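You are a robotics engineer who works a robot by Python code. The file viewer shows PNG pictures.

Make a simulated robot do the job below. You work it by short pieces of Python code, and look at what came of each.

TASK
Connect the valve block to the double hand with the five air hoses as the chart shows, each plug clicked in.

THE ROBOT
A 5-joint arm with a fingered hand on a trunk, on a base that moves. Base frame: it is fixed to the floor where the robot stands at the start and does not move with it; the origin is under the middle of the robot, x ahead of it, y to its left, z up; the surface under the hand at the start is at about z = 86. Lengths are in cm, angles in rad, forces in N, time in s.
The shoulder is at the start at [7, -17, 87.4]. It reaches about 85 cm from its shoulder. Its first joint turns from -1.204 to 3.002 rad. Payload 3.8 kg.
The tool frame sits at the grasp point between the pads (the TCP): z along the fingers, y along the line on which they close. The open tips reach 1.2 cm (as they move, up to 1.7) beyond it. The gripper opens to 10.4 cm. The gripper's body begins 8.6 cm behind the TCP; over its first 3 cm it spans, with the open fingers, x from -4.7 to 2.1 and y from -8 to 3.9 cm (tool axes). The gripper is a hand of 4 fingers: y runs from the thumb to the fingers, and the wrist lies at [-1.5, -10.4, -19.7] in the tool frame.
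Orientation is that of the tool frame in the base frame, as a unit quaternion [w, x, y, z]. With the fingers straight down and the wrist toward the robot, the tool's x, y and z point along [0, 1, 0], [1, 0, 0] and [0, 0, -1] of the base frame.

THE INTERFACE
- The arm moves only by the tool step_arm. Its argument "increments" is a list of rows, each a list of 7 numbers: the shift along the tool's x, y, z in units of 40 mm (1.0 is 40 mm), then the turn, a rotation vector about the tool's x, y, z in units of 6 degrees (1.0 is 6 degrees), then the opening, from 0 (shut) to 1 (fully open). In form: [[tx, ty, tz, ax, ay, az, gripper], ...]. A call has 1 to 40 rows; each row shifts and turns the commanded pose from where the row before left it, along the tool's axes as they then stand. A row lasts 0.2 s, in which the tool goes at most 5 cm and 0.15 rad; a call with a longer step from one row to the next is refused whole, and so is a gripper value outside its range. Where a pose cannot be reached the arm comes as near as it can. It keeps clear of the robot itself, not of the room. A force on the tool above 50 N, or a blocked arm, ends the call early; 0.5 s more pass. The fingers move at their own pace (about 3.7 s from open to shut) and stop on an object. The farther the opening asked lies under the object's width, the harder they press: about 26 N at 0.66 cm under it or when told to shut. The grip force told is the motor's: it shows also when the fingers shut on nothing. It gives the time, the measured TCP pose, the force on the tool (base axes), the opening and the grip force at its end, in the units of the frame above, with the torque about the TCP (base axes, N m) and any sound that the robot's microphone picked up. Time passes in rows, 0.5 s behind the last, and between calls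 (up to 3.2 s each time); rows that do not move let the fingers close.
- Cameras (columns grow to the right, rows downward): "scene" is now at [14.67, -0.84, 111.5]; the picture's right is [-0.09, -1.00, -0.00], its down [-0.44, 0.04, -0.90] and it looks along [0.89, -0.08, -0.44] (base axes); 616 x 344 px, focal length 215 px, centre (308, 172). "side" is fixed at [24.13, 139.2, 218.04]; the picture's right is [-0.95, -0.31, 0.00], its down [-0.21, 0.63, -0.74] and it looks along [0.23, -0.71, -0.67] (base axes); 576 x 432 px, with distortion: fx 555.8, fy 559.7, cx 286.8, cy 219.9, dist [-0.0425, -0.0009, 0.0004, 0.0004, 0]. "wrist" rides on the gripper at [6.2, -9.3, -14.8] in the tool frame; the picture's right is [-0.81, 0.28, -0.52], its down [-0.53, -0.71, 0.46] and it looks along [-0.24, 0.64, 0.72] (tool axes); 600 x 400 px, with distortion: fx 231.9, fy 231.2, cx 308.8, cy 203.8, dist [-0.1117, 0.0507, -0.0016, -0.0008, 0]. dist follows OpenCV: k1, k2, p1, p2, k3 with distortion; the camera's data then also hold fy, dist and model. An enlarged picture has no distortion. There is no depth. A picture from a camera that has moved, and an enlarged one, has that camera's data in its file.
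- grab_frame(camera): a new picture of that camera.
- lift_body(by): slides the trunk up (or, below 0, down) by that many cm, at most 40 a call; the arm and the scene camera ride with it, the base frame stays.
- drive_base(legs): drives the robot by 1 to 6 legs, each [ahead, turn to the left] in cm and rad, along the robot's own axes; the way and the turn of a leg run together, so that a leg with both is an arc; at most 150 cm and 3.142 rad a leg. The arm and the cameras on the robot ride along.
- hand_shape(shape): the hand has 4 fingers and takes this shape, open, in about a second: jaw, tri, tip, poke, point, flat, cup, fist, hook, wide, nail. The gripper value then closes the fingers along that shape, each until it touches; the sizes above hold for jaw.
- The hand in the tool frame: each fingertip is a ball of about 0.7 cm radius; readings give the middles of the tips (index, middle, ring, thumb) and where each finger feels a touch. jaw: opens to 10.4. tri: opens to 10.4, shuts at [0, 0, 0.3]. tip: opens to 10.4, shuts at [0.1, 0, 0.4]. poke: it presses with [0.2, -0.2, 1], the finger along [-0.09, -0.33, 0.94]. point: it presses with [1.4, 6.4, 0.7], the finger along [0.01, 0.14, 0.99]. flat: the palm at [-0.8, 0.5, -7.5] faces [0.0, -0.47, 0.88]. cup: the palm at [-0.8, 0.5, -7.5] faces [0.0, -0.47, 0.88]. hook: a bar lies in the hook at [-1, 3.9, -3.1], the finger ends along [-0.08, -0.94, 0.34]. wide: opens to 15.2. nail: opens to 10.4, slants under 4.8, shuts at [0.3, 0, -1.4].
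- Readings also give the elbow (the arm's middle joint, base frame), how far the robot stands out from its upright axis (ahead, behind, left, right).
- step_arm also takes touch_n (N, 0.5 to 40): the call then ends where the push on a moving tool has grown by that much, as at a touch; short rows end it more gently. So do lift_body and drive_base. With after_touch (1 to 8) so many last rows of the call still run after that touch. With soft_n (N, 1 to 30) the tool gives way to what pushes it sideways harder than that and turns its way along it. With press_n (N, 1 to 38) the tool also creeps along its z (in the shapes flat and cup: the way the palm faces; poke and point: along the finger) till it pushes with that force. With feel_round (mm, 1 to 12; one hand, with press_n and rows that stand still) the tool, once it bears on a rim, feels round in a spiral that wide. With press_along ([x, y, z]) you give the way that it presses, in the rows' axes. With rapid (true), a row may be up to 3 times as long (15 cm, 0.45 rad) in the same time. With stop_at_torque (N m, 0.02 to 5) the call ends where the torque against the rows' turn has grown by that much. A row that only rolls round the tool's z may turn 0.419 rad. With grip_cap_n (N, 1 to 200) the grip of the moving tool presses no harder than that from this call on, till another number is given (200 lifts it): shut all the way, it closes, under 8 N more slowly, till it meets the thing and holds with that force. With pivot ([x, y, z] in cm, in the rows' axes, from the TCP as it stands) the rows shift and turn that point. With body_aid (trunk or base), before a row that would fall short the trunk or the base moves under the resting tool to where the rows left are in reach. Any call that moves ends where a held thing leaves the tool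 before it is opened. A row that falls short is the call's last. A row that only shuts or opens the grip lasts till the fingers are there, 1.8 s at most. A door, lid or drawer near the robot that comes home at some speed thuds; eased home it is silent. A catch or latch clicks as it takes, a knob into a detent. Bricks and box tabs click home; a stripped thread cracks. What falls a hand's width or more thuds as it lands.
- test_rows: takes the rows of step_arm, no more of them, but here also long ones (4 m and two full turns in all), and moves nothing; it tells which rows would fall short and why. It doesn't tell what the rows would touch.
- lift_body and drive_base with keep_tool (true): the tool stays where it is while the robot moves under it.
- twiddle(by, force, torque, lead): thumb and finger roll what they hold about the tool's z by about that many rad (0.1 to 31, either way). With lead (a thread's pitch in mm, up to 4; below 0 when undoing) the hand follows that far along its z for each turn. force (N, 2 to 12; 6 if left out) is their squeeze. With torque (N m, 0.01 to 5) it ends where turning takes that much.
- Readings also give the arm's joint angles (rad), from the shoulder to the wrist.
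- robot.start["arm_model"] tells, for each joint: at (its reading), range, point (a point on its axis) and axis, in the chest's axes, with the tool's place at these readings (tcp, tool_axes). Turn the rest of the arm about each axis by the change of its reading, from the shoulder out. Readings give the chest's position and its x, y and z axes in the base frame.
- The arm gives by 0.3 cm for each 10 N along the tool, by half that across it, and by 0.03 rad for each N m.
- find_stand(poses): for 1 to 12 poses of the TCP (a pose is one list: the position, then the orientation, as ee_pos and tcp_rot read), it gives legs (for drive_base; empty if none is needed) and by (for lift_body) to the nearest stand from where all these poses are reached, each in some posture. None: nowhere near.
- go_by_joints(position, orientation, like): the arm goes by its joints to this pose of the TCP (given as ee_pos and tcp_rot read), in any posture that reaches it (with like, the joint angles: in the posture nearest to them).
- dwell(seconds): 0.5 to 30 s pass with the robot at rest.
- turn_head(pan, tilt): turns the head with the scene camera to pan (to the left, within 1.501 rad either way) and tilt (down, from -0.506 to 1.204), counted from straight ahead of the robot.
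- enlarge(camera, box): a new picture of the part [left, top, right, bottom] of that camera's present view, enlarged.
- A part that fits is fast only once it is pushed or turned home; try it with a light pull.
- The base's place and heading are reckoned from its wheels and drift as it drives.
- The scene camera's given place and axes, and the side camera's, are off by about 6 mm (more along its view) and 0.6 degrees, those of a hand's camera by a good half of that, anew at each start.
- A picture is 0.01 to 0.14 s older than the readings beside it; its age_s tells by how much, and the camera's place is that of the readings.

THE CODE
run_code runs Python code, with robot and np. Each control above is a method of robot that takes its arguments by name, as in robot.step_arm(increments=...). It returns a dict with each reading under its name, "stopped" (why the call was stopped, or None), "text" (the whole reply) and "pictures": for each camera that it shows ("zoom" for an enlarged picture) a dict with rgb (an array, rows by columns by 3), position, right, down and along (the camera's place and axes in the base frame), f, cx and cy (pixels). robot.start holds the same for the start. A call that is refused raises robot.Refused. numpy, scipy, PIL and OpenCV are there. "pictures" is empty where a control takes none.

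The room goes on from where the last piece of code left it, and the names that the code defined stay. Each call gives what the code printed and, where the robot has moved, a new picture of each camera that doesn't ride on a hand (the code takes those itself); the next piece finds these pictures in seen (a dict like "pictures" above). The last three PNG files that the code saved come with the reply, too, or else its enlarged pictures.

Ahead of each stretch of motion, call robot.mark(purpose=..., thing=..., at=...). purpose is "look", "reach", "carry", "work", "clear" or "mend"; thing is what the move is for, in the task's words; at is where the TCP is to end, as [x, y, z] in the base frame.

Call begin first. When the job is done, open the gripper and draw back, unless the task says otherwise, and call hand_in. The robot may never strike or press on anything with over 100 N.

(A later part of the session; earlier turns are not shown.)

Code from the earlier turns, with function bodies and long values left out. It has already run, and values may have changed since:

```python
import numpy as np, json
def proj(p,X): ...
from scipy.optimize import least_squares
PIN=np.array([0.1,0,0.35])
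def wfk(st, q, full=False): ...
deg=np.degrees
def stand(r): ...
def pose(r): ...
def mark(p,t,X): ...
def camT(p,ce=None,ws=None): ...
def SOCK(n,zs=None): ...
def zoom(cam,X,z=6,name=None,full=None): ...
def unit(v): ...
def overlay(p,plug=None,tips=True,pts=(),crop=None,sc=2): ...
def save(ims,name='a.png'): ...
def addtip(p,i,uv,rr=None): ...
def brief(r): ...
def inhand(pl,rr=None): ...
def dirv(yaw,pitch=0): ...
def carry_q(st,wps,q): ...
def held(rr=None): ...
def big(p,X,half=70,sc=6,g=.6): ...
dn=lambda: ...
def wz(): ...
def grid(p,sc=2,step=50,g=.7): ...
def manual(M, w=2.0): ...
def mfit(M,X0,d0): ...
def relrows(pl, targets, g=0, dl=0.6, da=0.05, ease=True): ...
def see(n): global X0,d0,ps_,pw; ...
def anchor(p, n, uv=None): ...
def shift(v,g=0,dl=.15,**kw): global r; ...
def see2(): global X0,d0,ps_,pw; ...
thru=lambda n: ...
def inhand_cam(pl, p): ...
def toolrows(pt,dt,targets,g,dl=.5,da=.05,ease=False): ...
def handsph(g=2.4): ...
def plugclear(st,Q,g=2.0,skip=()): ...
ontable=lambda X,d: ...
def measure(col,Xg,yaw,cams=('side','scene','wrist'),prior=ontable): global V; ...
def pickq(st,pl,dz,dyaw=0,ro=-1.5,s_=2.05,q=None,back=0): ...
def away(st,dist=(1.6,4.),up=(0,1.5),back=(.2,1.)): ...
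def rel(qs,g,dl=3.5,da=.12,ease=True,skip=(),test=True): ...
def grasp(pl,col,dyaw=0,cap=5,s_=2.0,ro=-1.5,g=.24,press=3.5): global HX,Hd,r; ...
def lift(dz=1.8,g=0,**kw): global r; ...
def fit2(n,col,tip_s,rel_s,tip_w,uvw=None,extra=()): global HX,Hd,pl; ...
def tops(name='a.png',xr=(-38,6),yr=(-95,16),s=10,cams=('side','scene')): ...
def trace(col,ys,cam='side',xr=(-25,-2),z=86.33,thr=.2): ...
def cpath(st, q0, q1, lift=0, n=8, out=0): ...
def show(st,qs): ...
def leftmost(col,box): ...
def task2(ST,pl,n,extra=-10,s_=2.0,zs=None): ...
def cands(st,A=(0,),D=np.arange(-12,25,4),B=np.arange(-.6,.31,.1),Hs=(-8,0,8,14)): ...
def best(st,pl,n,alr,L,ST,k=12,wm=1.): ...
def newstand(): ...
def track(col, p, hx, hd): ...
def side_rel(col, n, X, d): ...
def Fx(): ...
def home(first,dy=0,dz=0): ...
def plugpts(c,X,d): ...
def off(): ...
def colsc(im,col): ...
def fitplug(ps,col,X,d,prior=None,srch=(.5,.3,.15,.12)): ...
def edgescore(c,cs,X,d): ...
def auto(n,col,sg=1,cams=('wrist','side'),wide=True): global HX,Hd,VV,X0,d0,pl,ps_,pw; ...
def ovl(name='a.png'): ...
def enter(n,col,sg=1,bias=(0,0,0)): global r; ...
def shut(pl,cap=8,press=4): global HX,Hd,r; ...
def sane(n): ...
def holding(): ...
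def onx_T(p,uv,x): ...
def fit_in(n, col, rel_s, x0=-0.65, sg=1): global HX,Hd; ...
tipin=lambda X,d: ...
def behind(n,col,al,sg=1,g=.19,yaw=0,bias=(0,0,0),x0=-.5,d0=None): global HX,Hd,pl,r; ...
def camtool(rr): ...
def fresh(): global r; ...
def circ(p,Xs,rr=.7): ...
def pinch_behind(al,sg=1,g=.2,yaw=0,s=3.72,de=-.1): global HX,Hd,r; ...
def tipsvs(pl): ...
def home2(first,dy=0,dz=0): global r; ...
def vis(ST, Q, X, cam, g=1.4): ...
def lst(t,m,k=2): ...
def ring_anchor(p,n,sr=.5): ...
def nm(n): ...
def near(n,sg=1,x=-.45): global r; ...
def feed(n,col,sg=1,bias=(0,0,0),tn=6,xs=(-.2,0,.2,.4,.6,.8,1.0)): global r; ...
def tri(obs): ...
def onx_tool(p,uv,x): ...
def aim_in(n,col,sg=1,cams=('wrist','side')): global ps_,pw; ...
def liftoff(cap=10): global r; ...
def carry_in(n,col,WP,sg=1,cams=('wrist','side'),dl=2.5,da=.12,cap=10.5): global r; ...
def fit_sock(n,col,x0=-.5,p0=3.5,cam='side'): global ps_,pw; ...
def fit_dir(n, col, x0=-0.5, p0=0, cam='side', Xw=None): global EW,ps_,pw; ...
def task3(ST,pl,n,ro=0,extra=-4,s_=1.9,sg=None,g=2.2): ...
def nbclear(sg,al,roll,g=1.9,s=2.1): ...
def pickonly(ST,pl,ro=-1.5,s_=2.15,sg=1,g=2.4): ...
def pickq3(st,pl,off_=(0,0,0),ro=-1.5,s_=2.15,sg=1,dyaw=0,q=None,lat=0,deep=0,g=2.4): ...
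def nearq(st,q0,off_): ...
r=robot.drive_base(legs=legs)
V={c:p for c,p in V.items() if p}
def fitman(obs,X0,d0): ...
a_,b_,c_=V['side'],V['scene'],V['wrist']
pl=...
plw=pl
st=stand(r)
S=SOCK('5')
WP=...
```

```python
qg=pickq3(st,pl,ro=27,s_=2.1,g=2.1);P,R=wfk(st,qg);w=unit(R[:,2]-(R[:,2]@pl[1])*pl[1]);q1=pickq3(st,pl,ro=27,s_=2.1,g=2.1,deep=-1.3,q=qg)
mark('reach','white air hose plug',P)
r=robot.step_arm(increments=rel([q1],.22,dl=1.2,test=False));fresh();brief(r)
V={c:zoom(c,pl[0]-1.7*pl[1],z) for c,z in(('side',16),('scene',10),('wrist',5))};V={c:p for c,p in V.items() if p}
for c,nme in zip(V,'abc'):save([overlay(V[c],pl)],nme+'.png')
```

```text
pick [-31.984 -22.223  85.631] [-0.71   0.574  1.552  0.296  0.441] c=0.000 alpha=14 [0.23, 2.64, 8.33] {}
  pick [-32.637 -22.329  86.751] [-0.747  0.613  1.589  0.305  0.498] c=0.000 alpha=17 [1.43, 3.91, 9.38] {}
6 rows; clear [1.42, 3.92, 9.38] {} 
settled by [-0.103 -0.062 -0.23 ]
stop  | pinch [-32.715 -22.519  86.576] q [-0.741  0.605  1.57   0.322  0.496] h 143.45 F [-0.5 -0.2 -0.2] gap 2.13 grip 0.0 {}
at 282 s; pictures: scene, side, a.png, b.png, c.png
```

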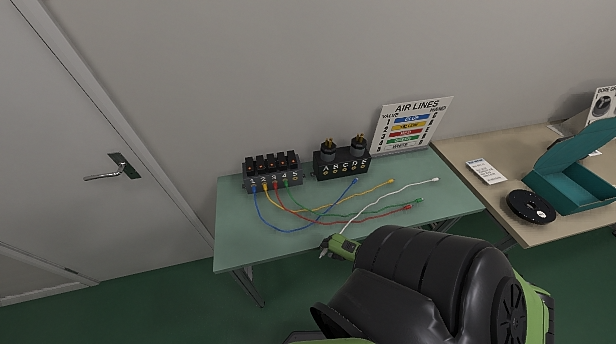

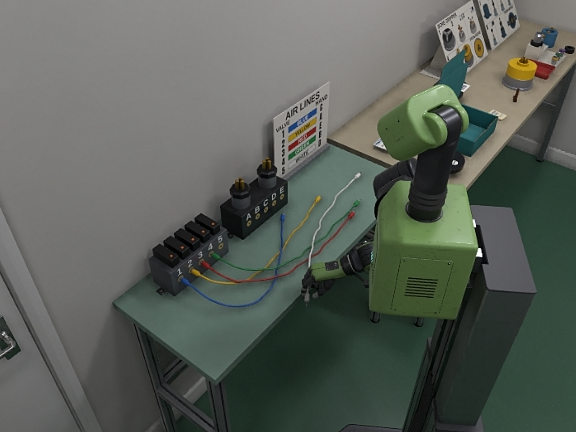

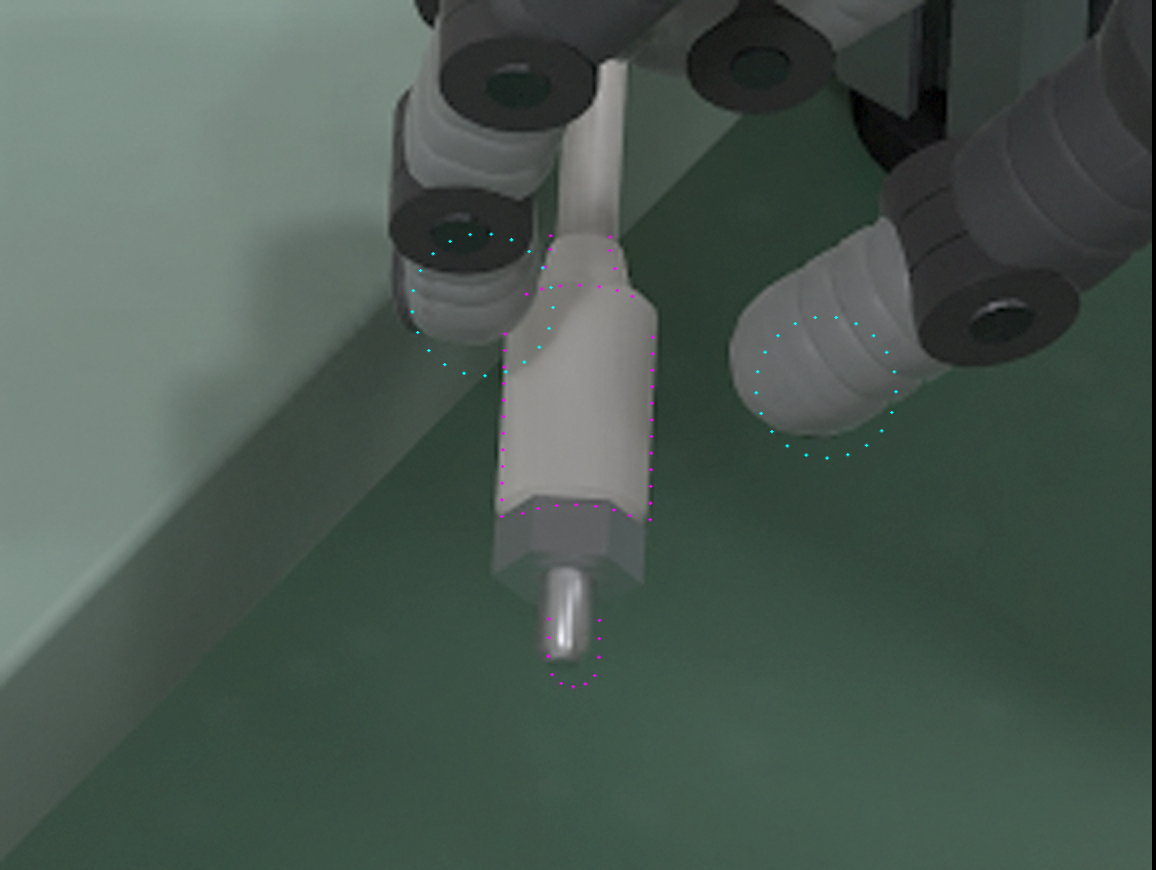

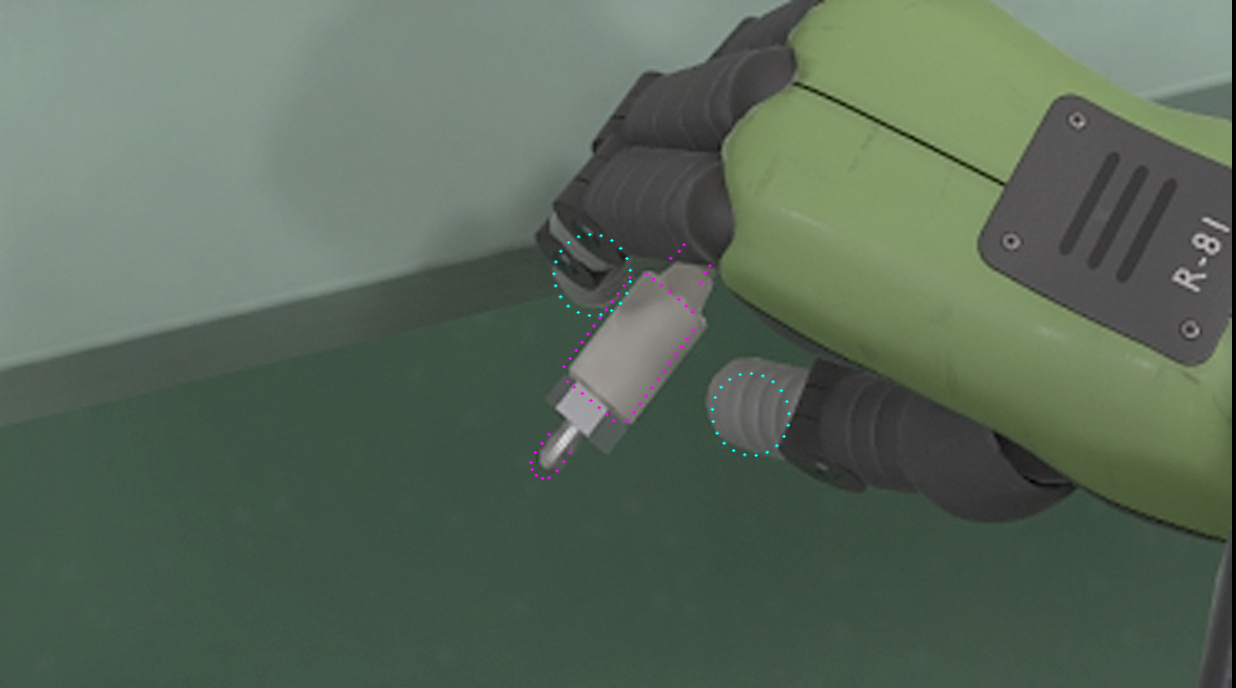

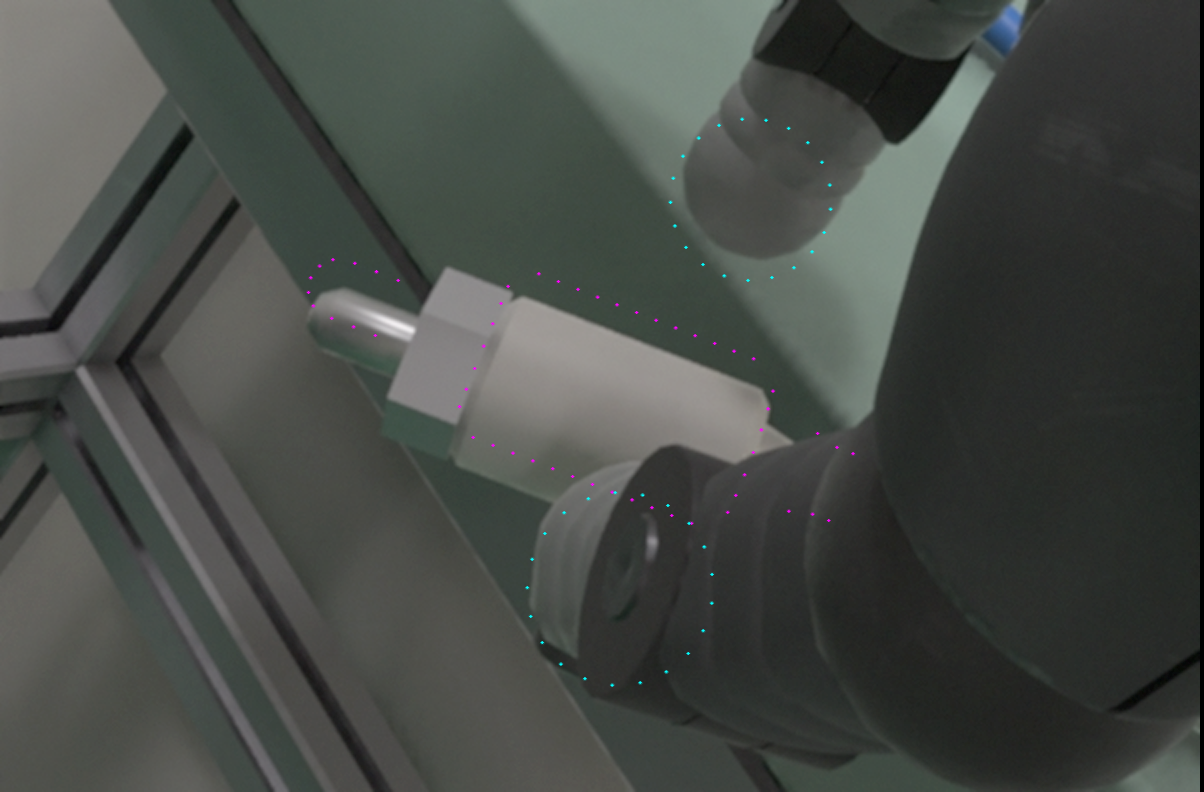

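```python
qg=pickq3(st,pl,ro=27,s_=2.05,g=2.1,lat=-.15,deep=.4)
r=robot.step_arm(increments=rel([qg],.22,dl=.45,ease=False,test=False),touch_n=3.5);fresh();brief(r);print(r['fingertips'])
P,R=pose(r);Hd=R.T@pl[1];HX=PIN+2.05*Hd
V={c:zoom(c,pl[0]-1.7*pl[1],z) for c,z in(('side',16),('scene',10),('wrist',5))};V={c:p for c,p in V.items() if p}
for c,nme in zip(V,'abc'):save([overlay(V[c],held())],nme+'.png')
```

```text
pick [-31.91  -22.244  85.208] [-0.7    0.561  1.536  0.298  0.422] c=0.000 alpha=14 [0.07, 2.22, 7.97] {}
4 rows; clear [0.15, 2.38, 8.13] {} 
settled by [-0.095  0.074  0.15 ]
stop  | pinch [-32.137 -22.229  85.541] q [-0.707  0.565  1.552  0.292  0.421] h 143.33 F [-1.7  0.1  0.2] gap 2.13 grip 0.0 {'touch': [[-0.47, 2.25, 0.78], None, None, None]}
[[0.1, 1.74, 0.41], [-0.92, -0.45, -4.74], [-2.43, -0.81, -5.55], [0.01, -1.91, 0.29]]
at 284 s; pictures: scene, side, a.png, b.png, c.png
```

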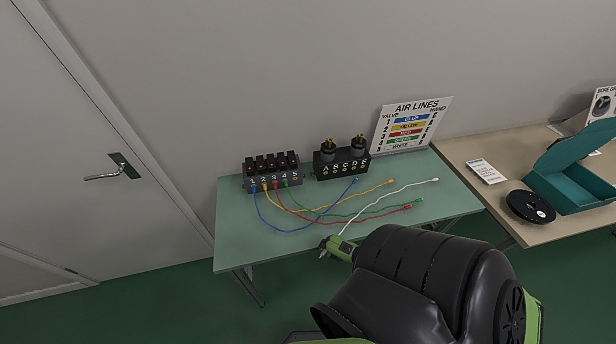

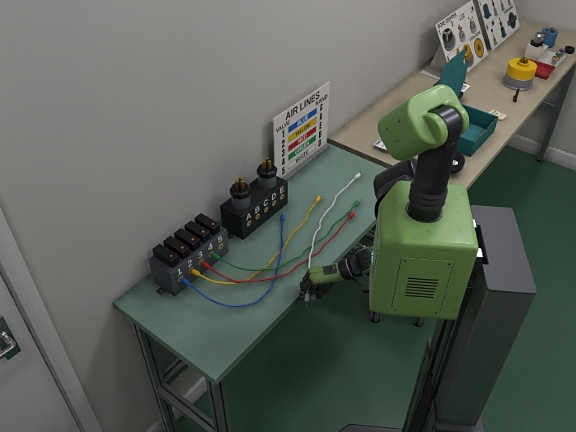

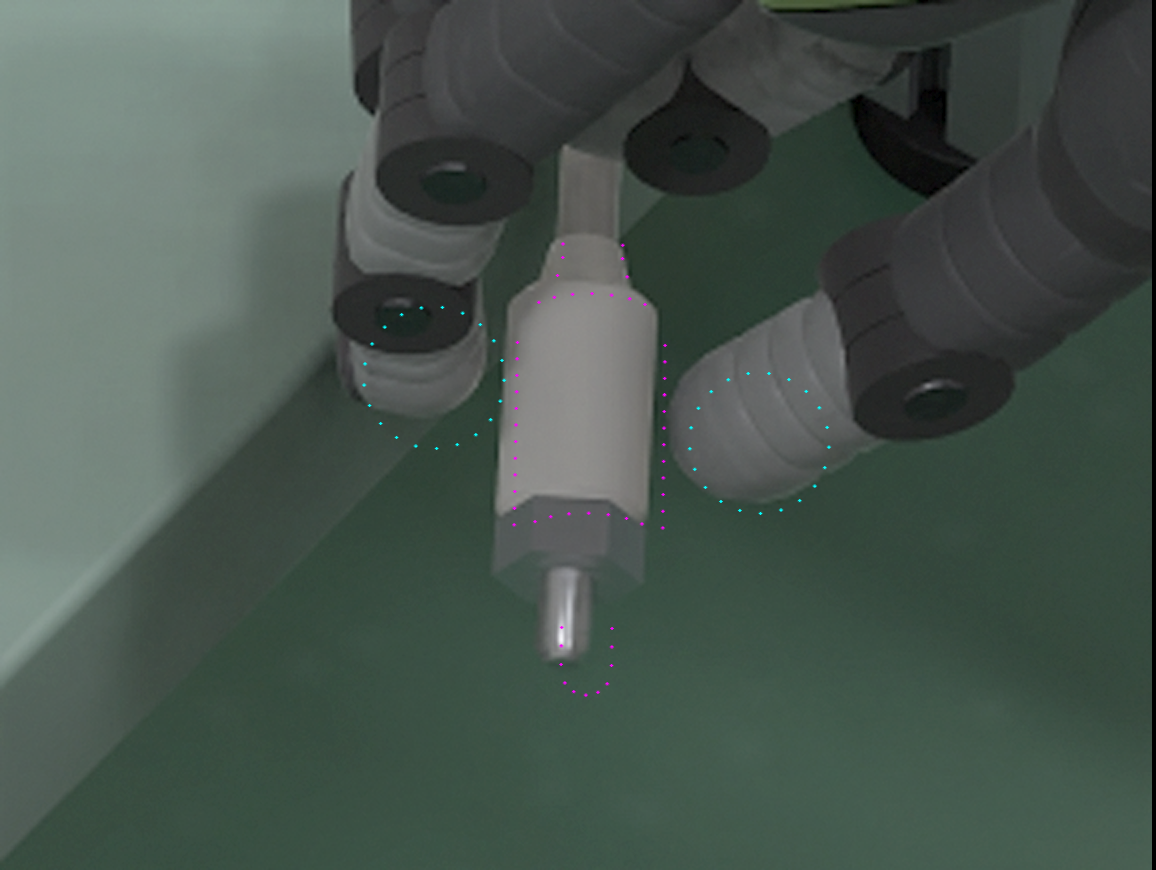

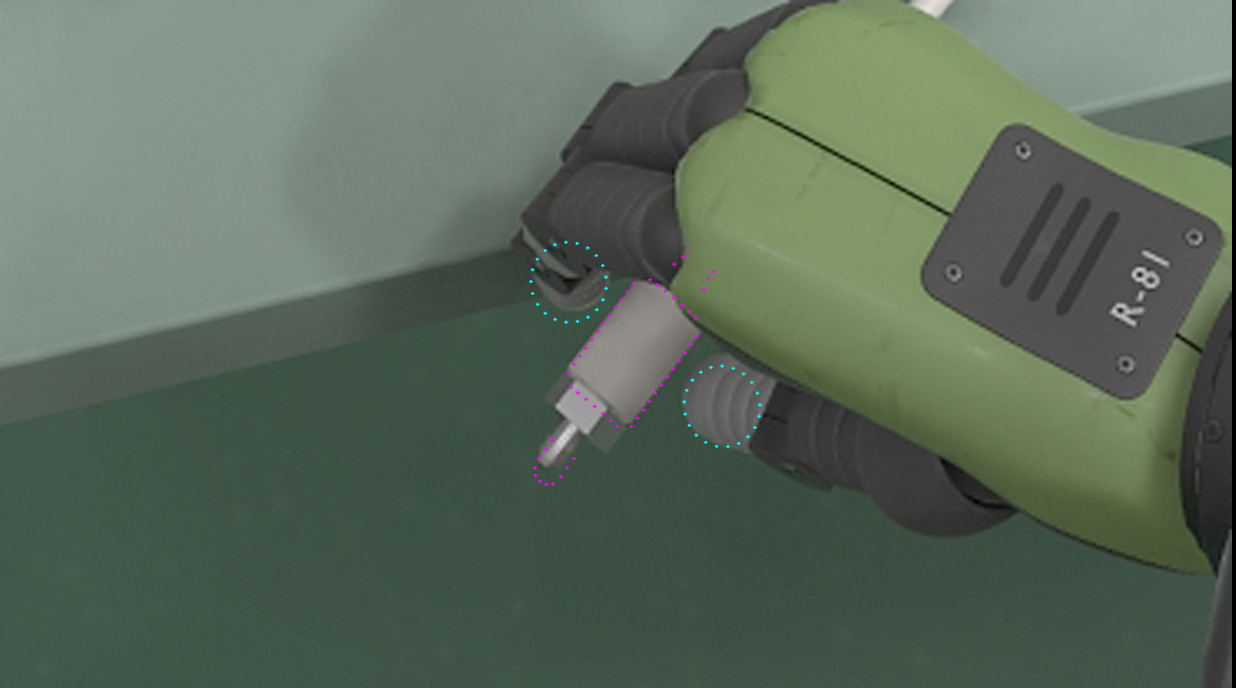

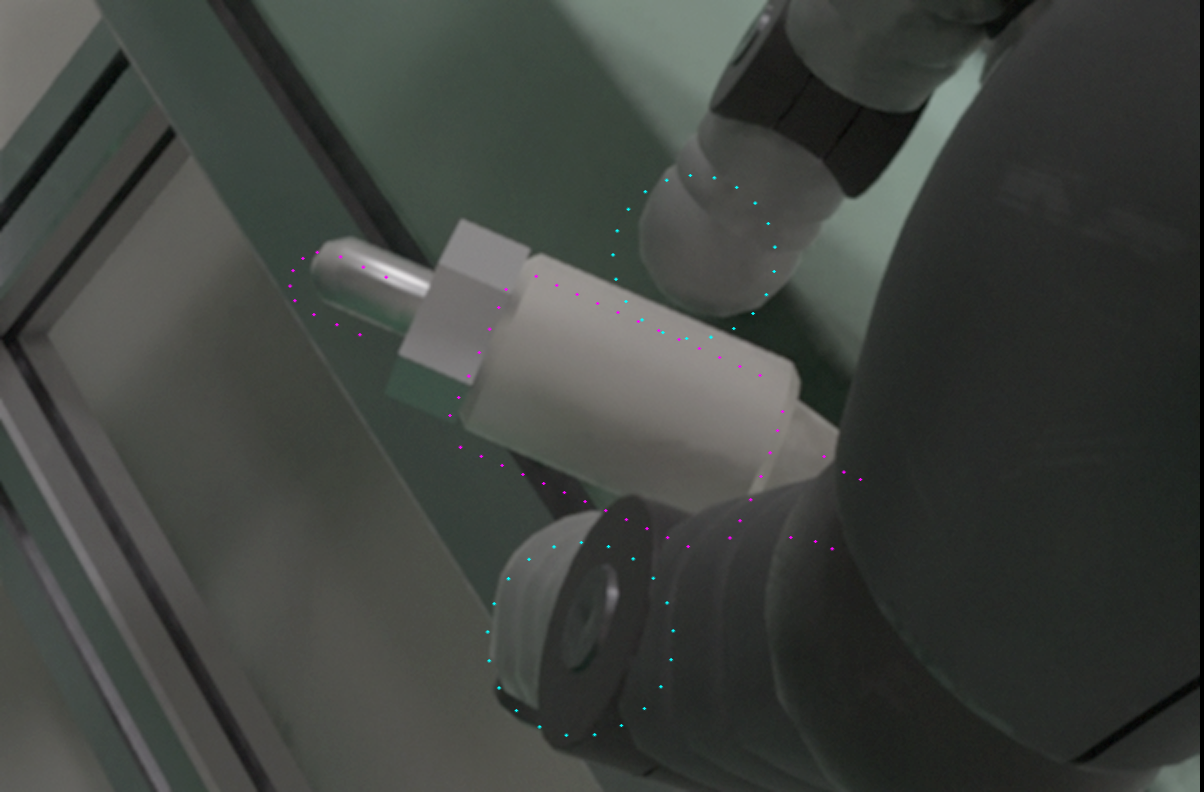

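```python
X,d=held();rows,_=relrows((X,d),[(X+[-.2,0,.27],d)],g=.22,dl=.5,ease=False)
r=robot.step_arm(increments=rows+[[0]*6+[0]]*2,grip_cap_n=10);fresh();brief(r);print(r['fingertips'])
V={c:zoom(c,pl[0]-1.7*pl[1],z) for c,z in(('side',16),('scene',10),('wrist',5))};V={c:p for c,p in V.items() if p}
for c,nme in zip(V,'abc'):save([overlay(V[c],held())],nme+'.png')
```

```text
to [-0.724  0.581  1.607  0.207  0.443] 2 rows [0.65, 2.68, 8.52]
settled by [0.063 0.093 0.087]
stop stopped in row 4: the held thing left the tool; the commanded pose is now the measured one | pinch [-32.191 -22.102  85.721] q [-0.721  0.58   1.611  0.191  0.443] h 143.33 F [-0.2 -0.1 -0.6] gap 0.01 grip 8.9 {'mean force': [-0.28, 0.19, 0.06]}
[[0.14, 0.65, 0.53], [-0.92, -0.45, -4.74], [-2.43, -0.81, -5.55], [0.06, -0.65, 0.34]]
at 286 s; pictures: scene, side, a.png, b.png, c.png
```

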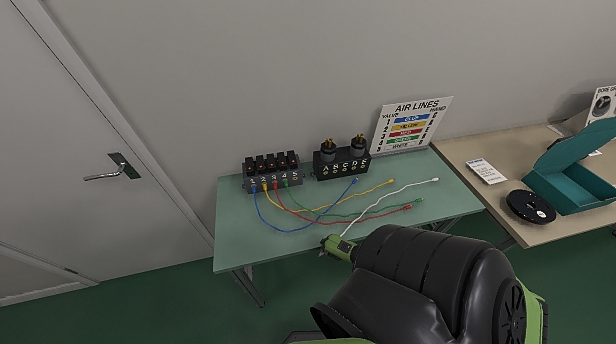

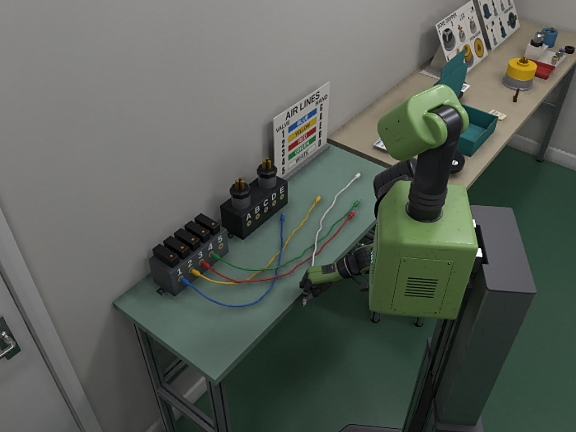

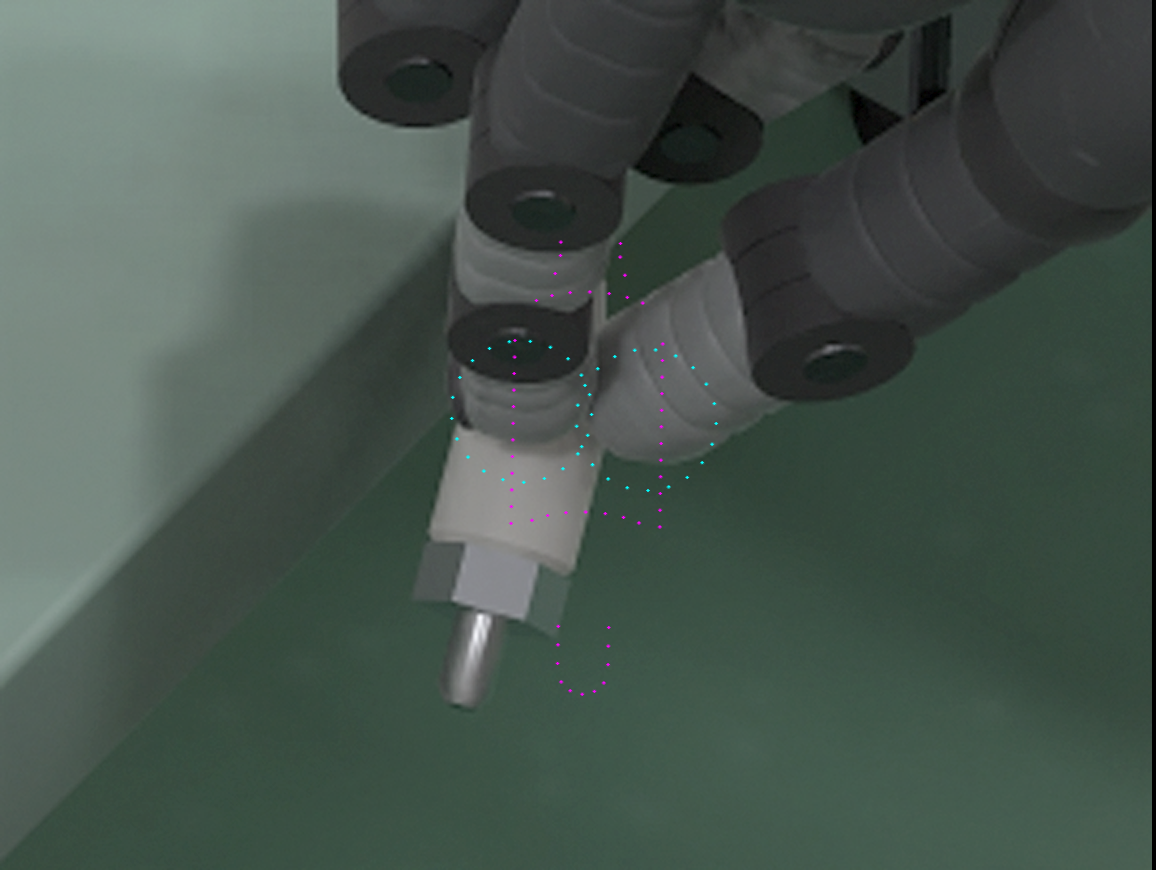

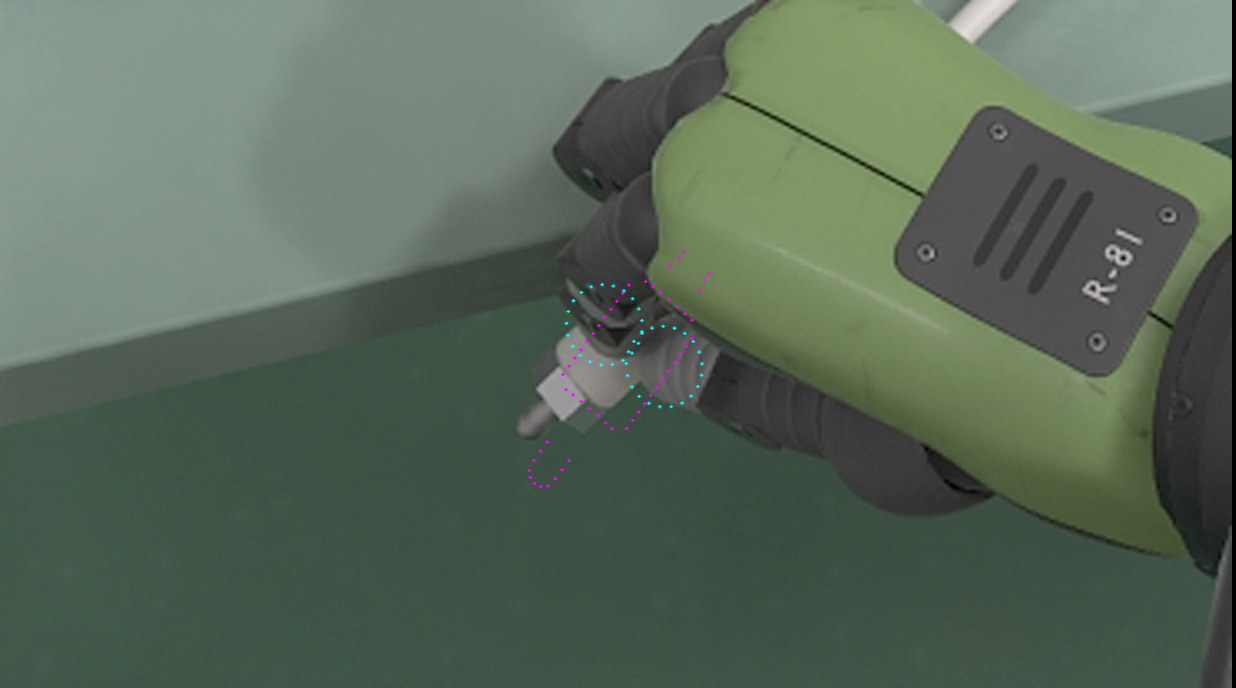

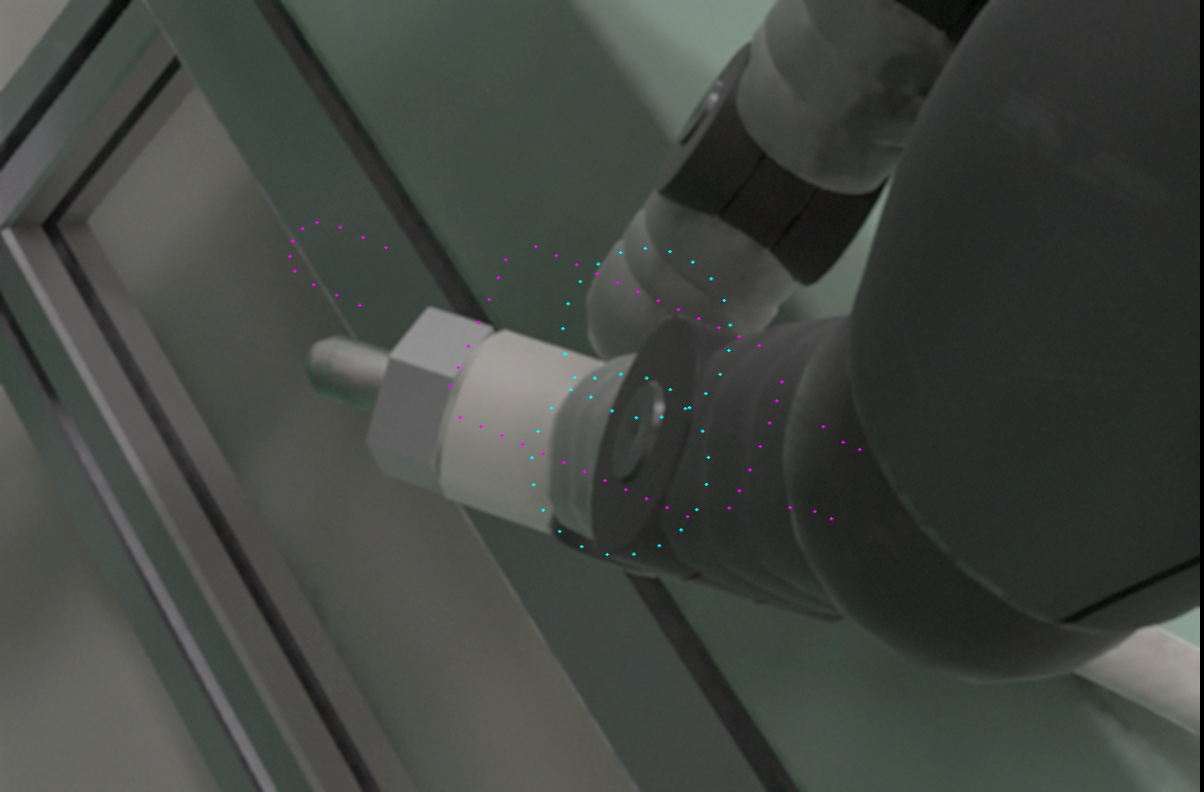

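```python
mark('mend','white air hose plug',pose(r)[0]+[0,0,-.5])
r=robot.step_arm(increments=[[0]*6+[.21]]);fresh();brief(r);print(r['fingertips'])
def three():
    global V
    V={c:zoom(c,held()[0]-1.7*held()[1],z) for c,z in(('side',16),('scene',10),('wrist',5))};V={c:p for c,p in V.items() if p}
    for c,nme in zip(V,'abc'):save([overlay(V[c],held())],nme+'.png')
three()
```

```text
settled by [0.059 0.103 0.086]
stop  | pinch [-32.192 -22.101  85.72 ] q [-0.721  0.58   1.611  0.191  0.443] h 143.43 F [ 0.2 -0.2  0.1] gap 2.3 grip 0.0 {'mean force': [-0.16, 0.08, 0.19]}
[[-0.02, 1.87, 0.47], [-0.9, -0.31, -4.74], [-2.53, -0.65, -5.54], [-0.04, -1.99, 0.28]]
at 288 s; pictures: scene, side, a.png, b.png, c.png
```

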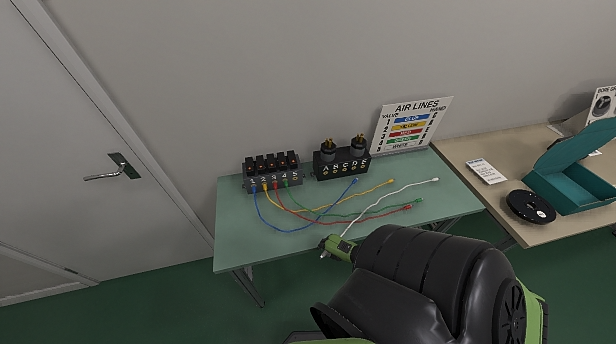

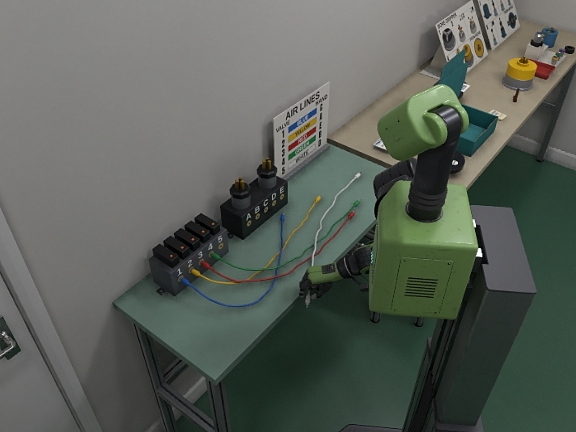

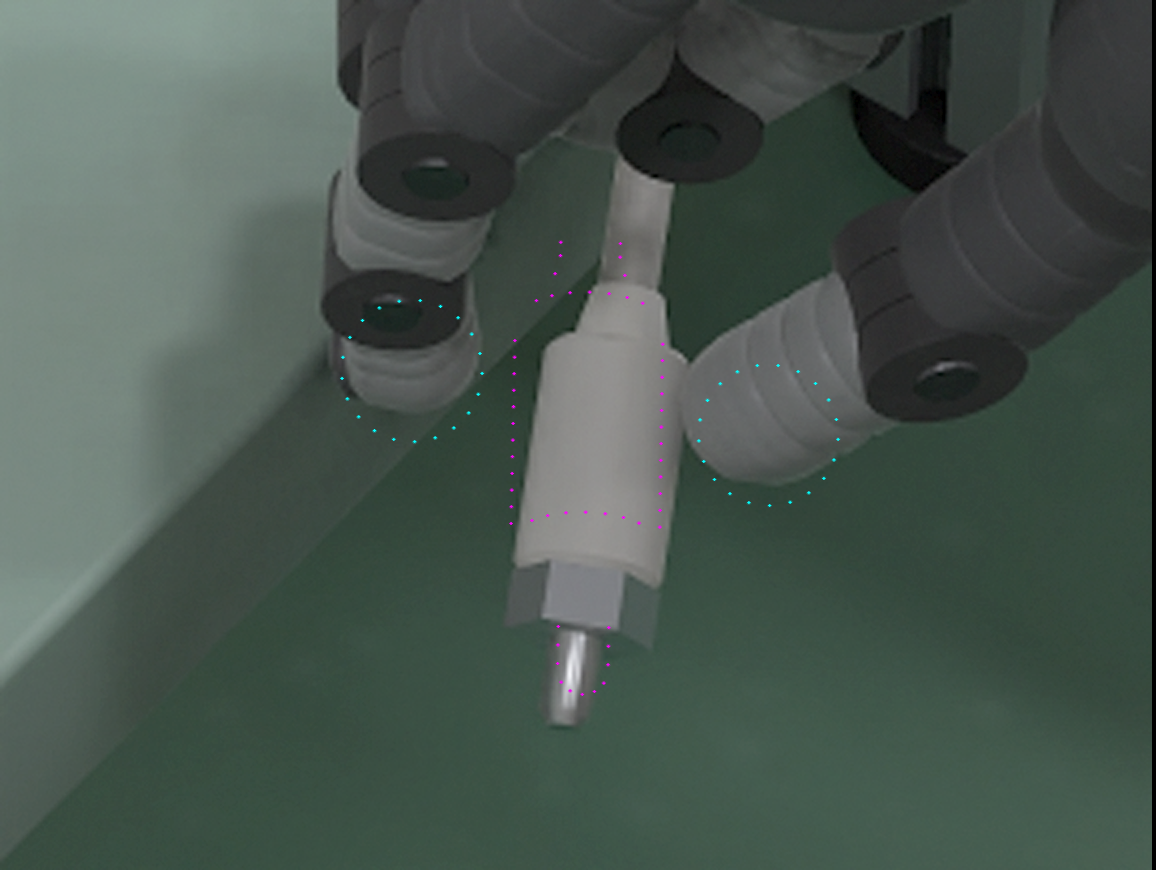

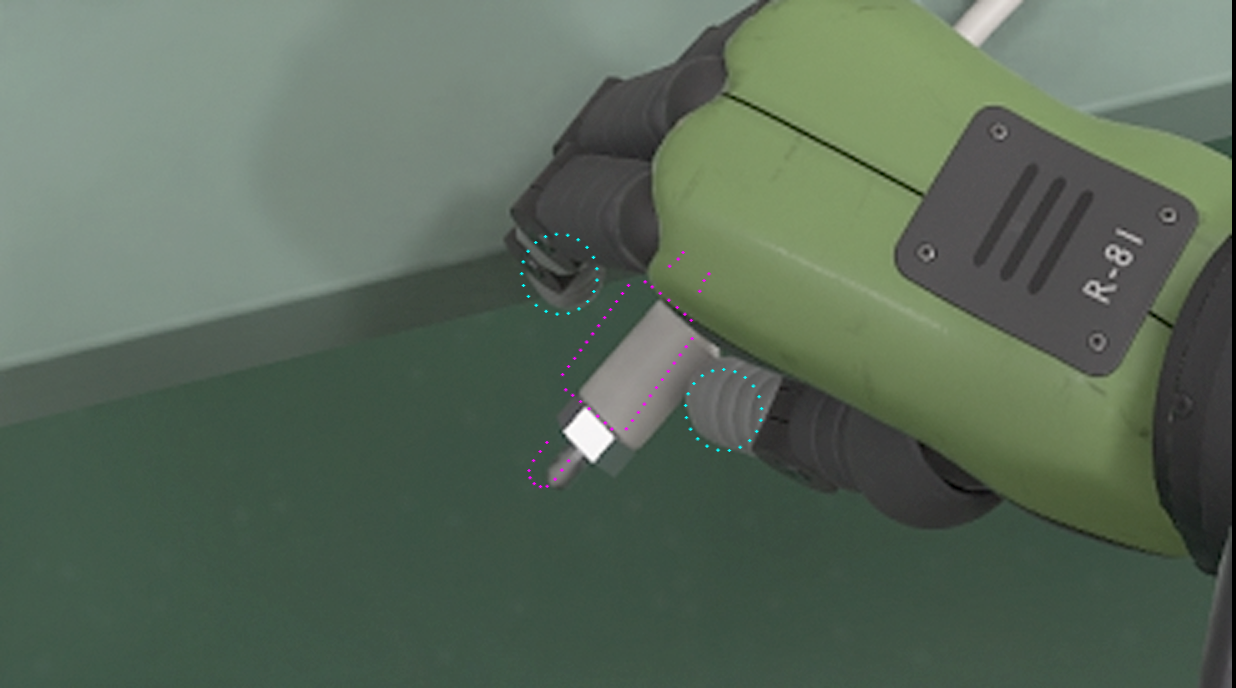

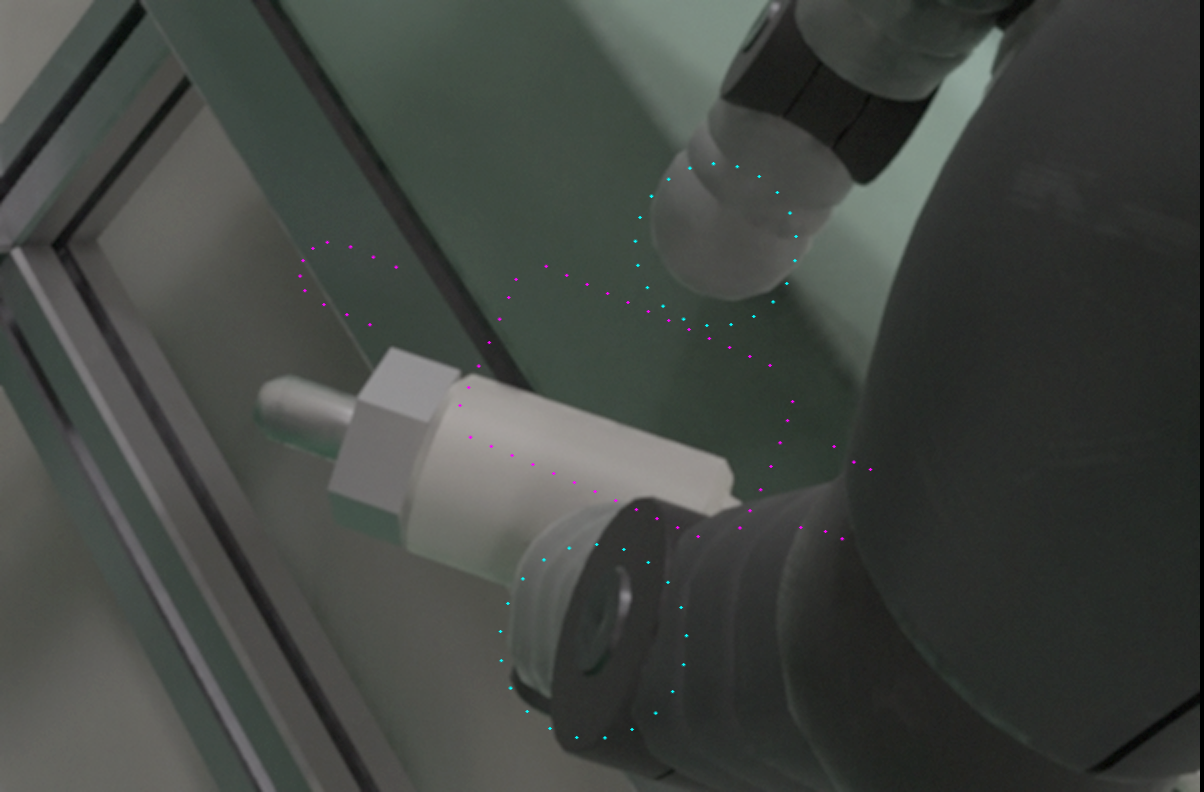

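```python
a_,b_,c_=V['side'],V['scene'],V['wrist'];h=lambda *u:np.array(u)/2
ob=[(a_,1,h(570,714),1),(a_,-.65,h(595,575),1),(a_,-2.92,h(623,362),1),(b_,1,h(553,483),1),(b_,-.65,h(609,422),1),(b_,-2.92,h(690,327),1),(c_,1,h(259,404),2),(c_,-.65,h(437,461),2),(c_,-2.92,h(700,545),2)]
pl=fitman(ob,*pl);inhand(pl)
for sub in(ob[3:],ob[:3]+ob[6:]):inhand(fitman(sub,*pl))
st=stand(r)
for ro in(15,20,27):
    qg=pickq3(st,pl,ro=ro,s_=2.05,g=2.2,lat=-.05,deep=.25);t=task3(st[None],pl,'5',ro);print(t['g'],t['al'],t['roll'],t['Q2'])
```

```text
[-33.161 -20.893  83.955 117.804 -27.748] [ 0.04  0.29  0.03  0.07  0.08 -0.01 -0.13  0.1  -0.07 -0.02 -0.07  0.03  0.01 -0.02  0.14  0.03  0.14  0.04]
in hand: hex front [ 1.725 -0.592  1.938] dir [0.879 0.028 0.476] alpha 28.4 beta 1.6 ahead of pinch 2.17 axis off [-0.281 -0.653  0.558]
[-33.181 -20.889  83.942 116.35  -29.06 ] [-0.13  0.11 -0.06  0.02 -0.04  0.1  -0.02  0.02  0.09  0.04  0.09  0.02]
in hand: hex front [ 1.742 -0.608  1.945] dir [0.864 0.037 0.502] alpha 30.2 beta 2.1 ahead of pinch 2.20 axis off [-0.256 -0.69   0.492]
[-33.147 -20.869  83.938 118.178 -27.426] [ 0.02  0.31  0.    0.09  0.04  0.01 -0.01 -0.04  0.11  0.01  0.11  0.03]
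in hand: hex front [ 1.734 -0.574  1.964] dir [0.883 0.026 0.469] alpha 28.0 beta 1.5 ahead of pinch 2.19 axis off [-0.295 -0.63   0.59 ]
  pick [-32.245 -22.595  84.685] [-0.709  0.566  1.711 -0.121  0.51 ] c=0.000 alpha=26 [-0.01, 1.17, 7.9] {}
[ True] [26.549] [23.66] [[ 0.356  0.432  1.134 -1.295  2.254]]
  pick [-32.226 -22.584  84.687] [-0.712  0.568  1.645  0.036  0.495] c=0.000 alpha=28 [0.1, 1.42, 7.78] {}
[ True] [28.059] [24.398] [[ 0.339  0.433  1.152 -1.276  2.282]]
  pick [-32.201 -22.567  84.693] [-0.702  0.556  1.548  0.241  0.447] c=0.000 alpha=29 [0.26, 1.76, 7.65] {}
[ True] [28.918] [24.843] [[ 0.329  0.434  1.161 -1.265  2.298]]
at 288 s; pictures: none, as the robot has not moved
```

```python
qg=pickq3(st,pl,ro=24,s_=2.0,g=2.2,lat=-.15,deep=.3,dyaw=6);qm=pickq3(st,pl,ro=25,s_=2.0,g=2.2,lat=-.1,deep=-.45,dyaw=6)
r=robot.step_arm(increments=rel([qm,qg],.21,dl=.4,da=.05,ease=False,test=False),touch_n=3.5);fresh();brief(r);print(r['fingertips'])
P,R=pose(r);Hd=R.T@pl[1];HX=PIN+2.0*Hd;inhand(pl);three()
```

```text
pick [-32.261 -22.597  84.59 ] [-0.709  0.551  1.595  0.16   0.339] c=0.000 alpha=25 [0.38, 1.69, 7.98] {}
  pick [-32.664 -22.474  85.21 ] [-0.728  0.565  1.609  0.183  0.357] c=0.000 alpha=26 [0.81, 2.47, 8.61] {}
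5 rows; clear [0.39, 1.69, 7.98] {} 
settled by [-0.084 -0.072 -0.099]
stop  | pinch [-32.481 -22.698  84.336] q [-0.709  0.546  1.584  0.171  0.337] h 143.43 F [ 0.5 -0.5  1. ] gap 2.29 grip 0.1 {}
[[-0.02, 1.87, 0.47], [-0.9, -0.31, -4.74], [-2.53, -0.65, -5.54], [-0.01, -1.84, 0.28]]
in hand: hex front [1.92  0.617 0.76 ] dir [0.906 0.082 0.415] alpha 24.6 beta 4.7 ahead of pinch 1.87 axis off [ 0.126  0.464 -0.366]
at 289 s; pictures: scene, side, a.png, b.png, c.png
```

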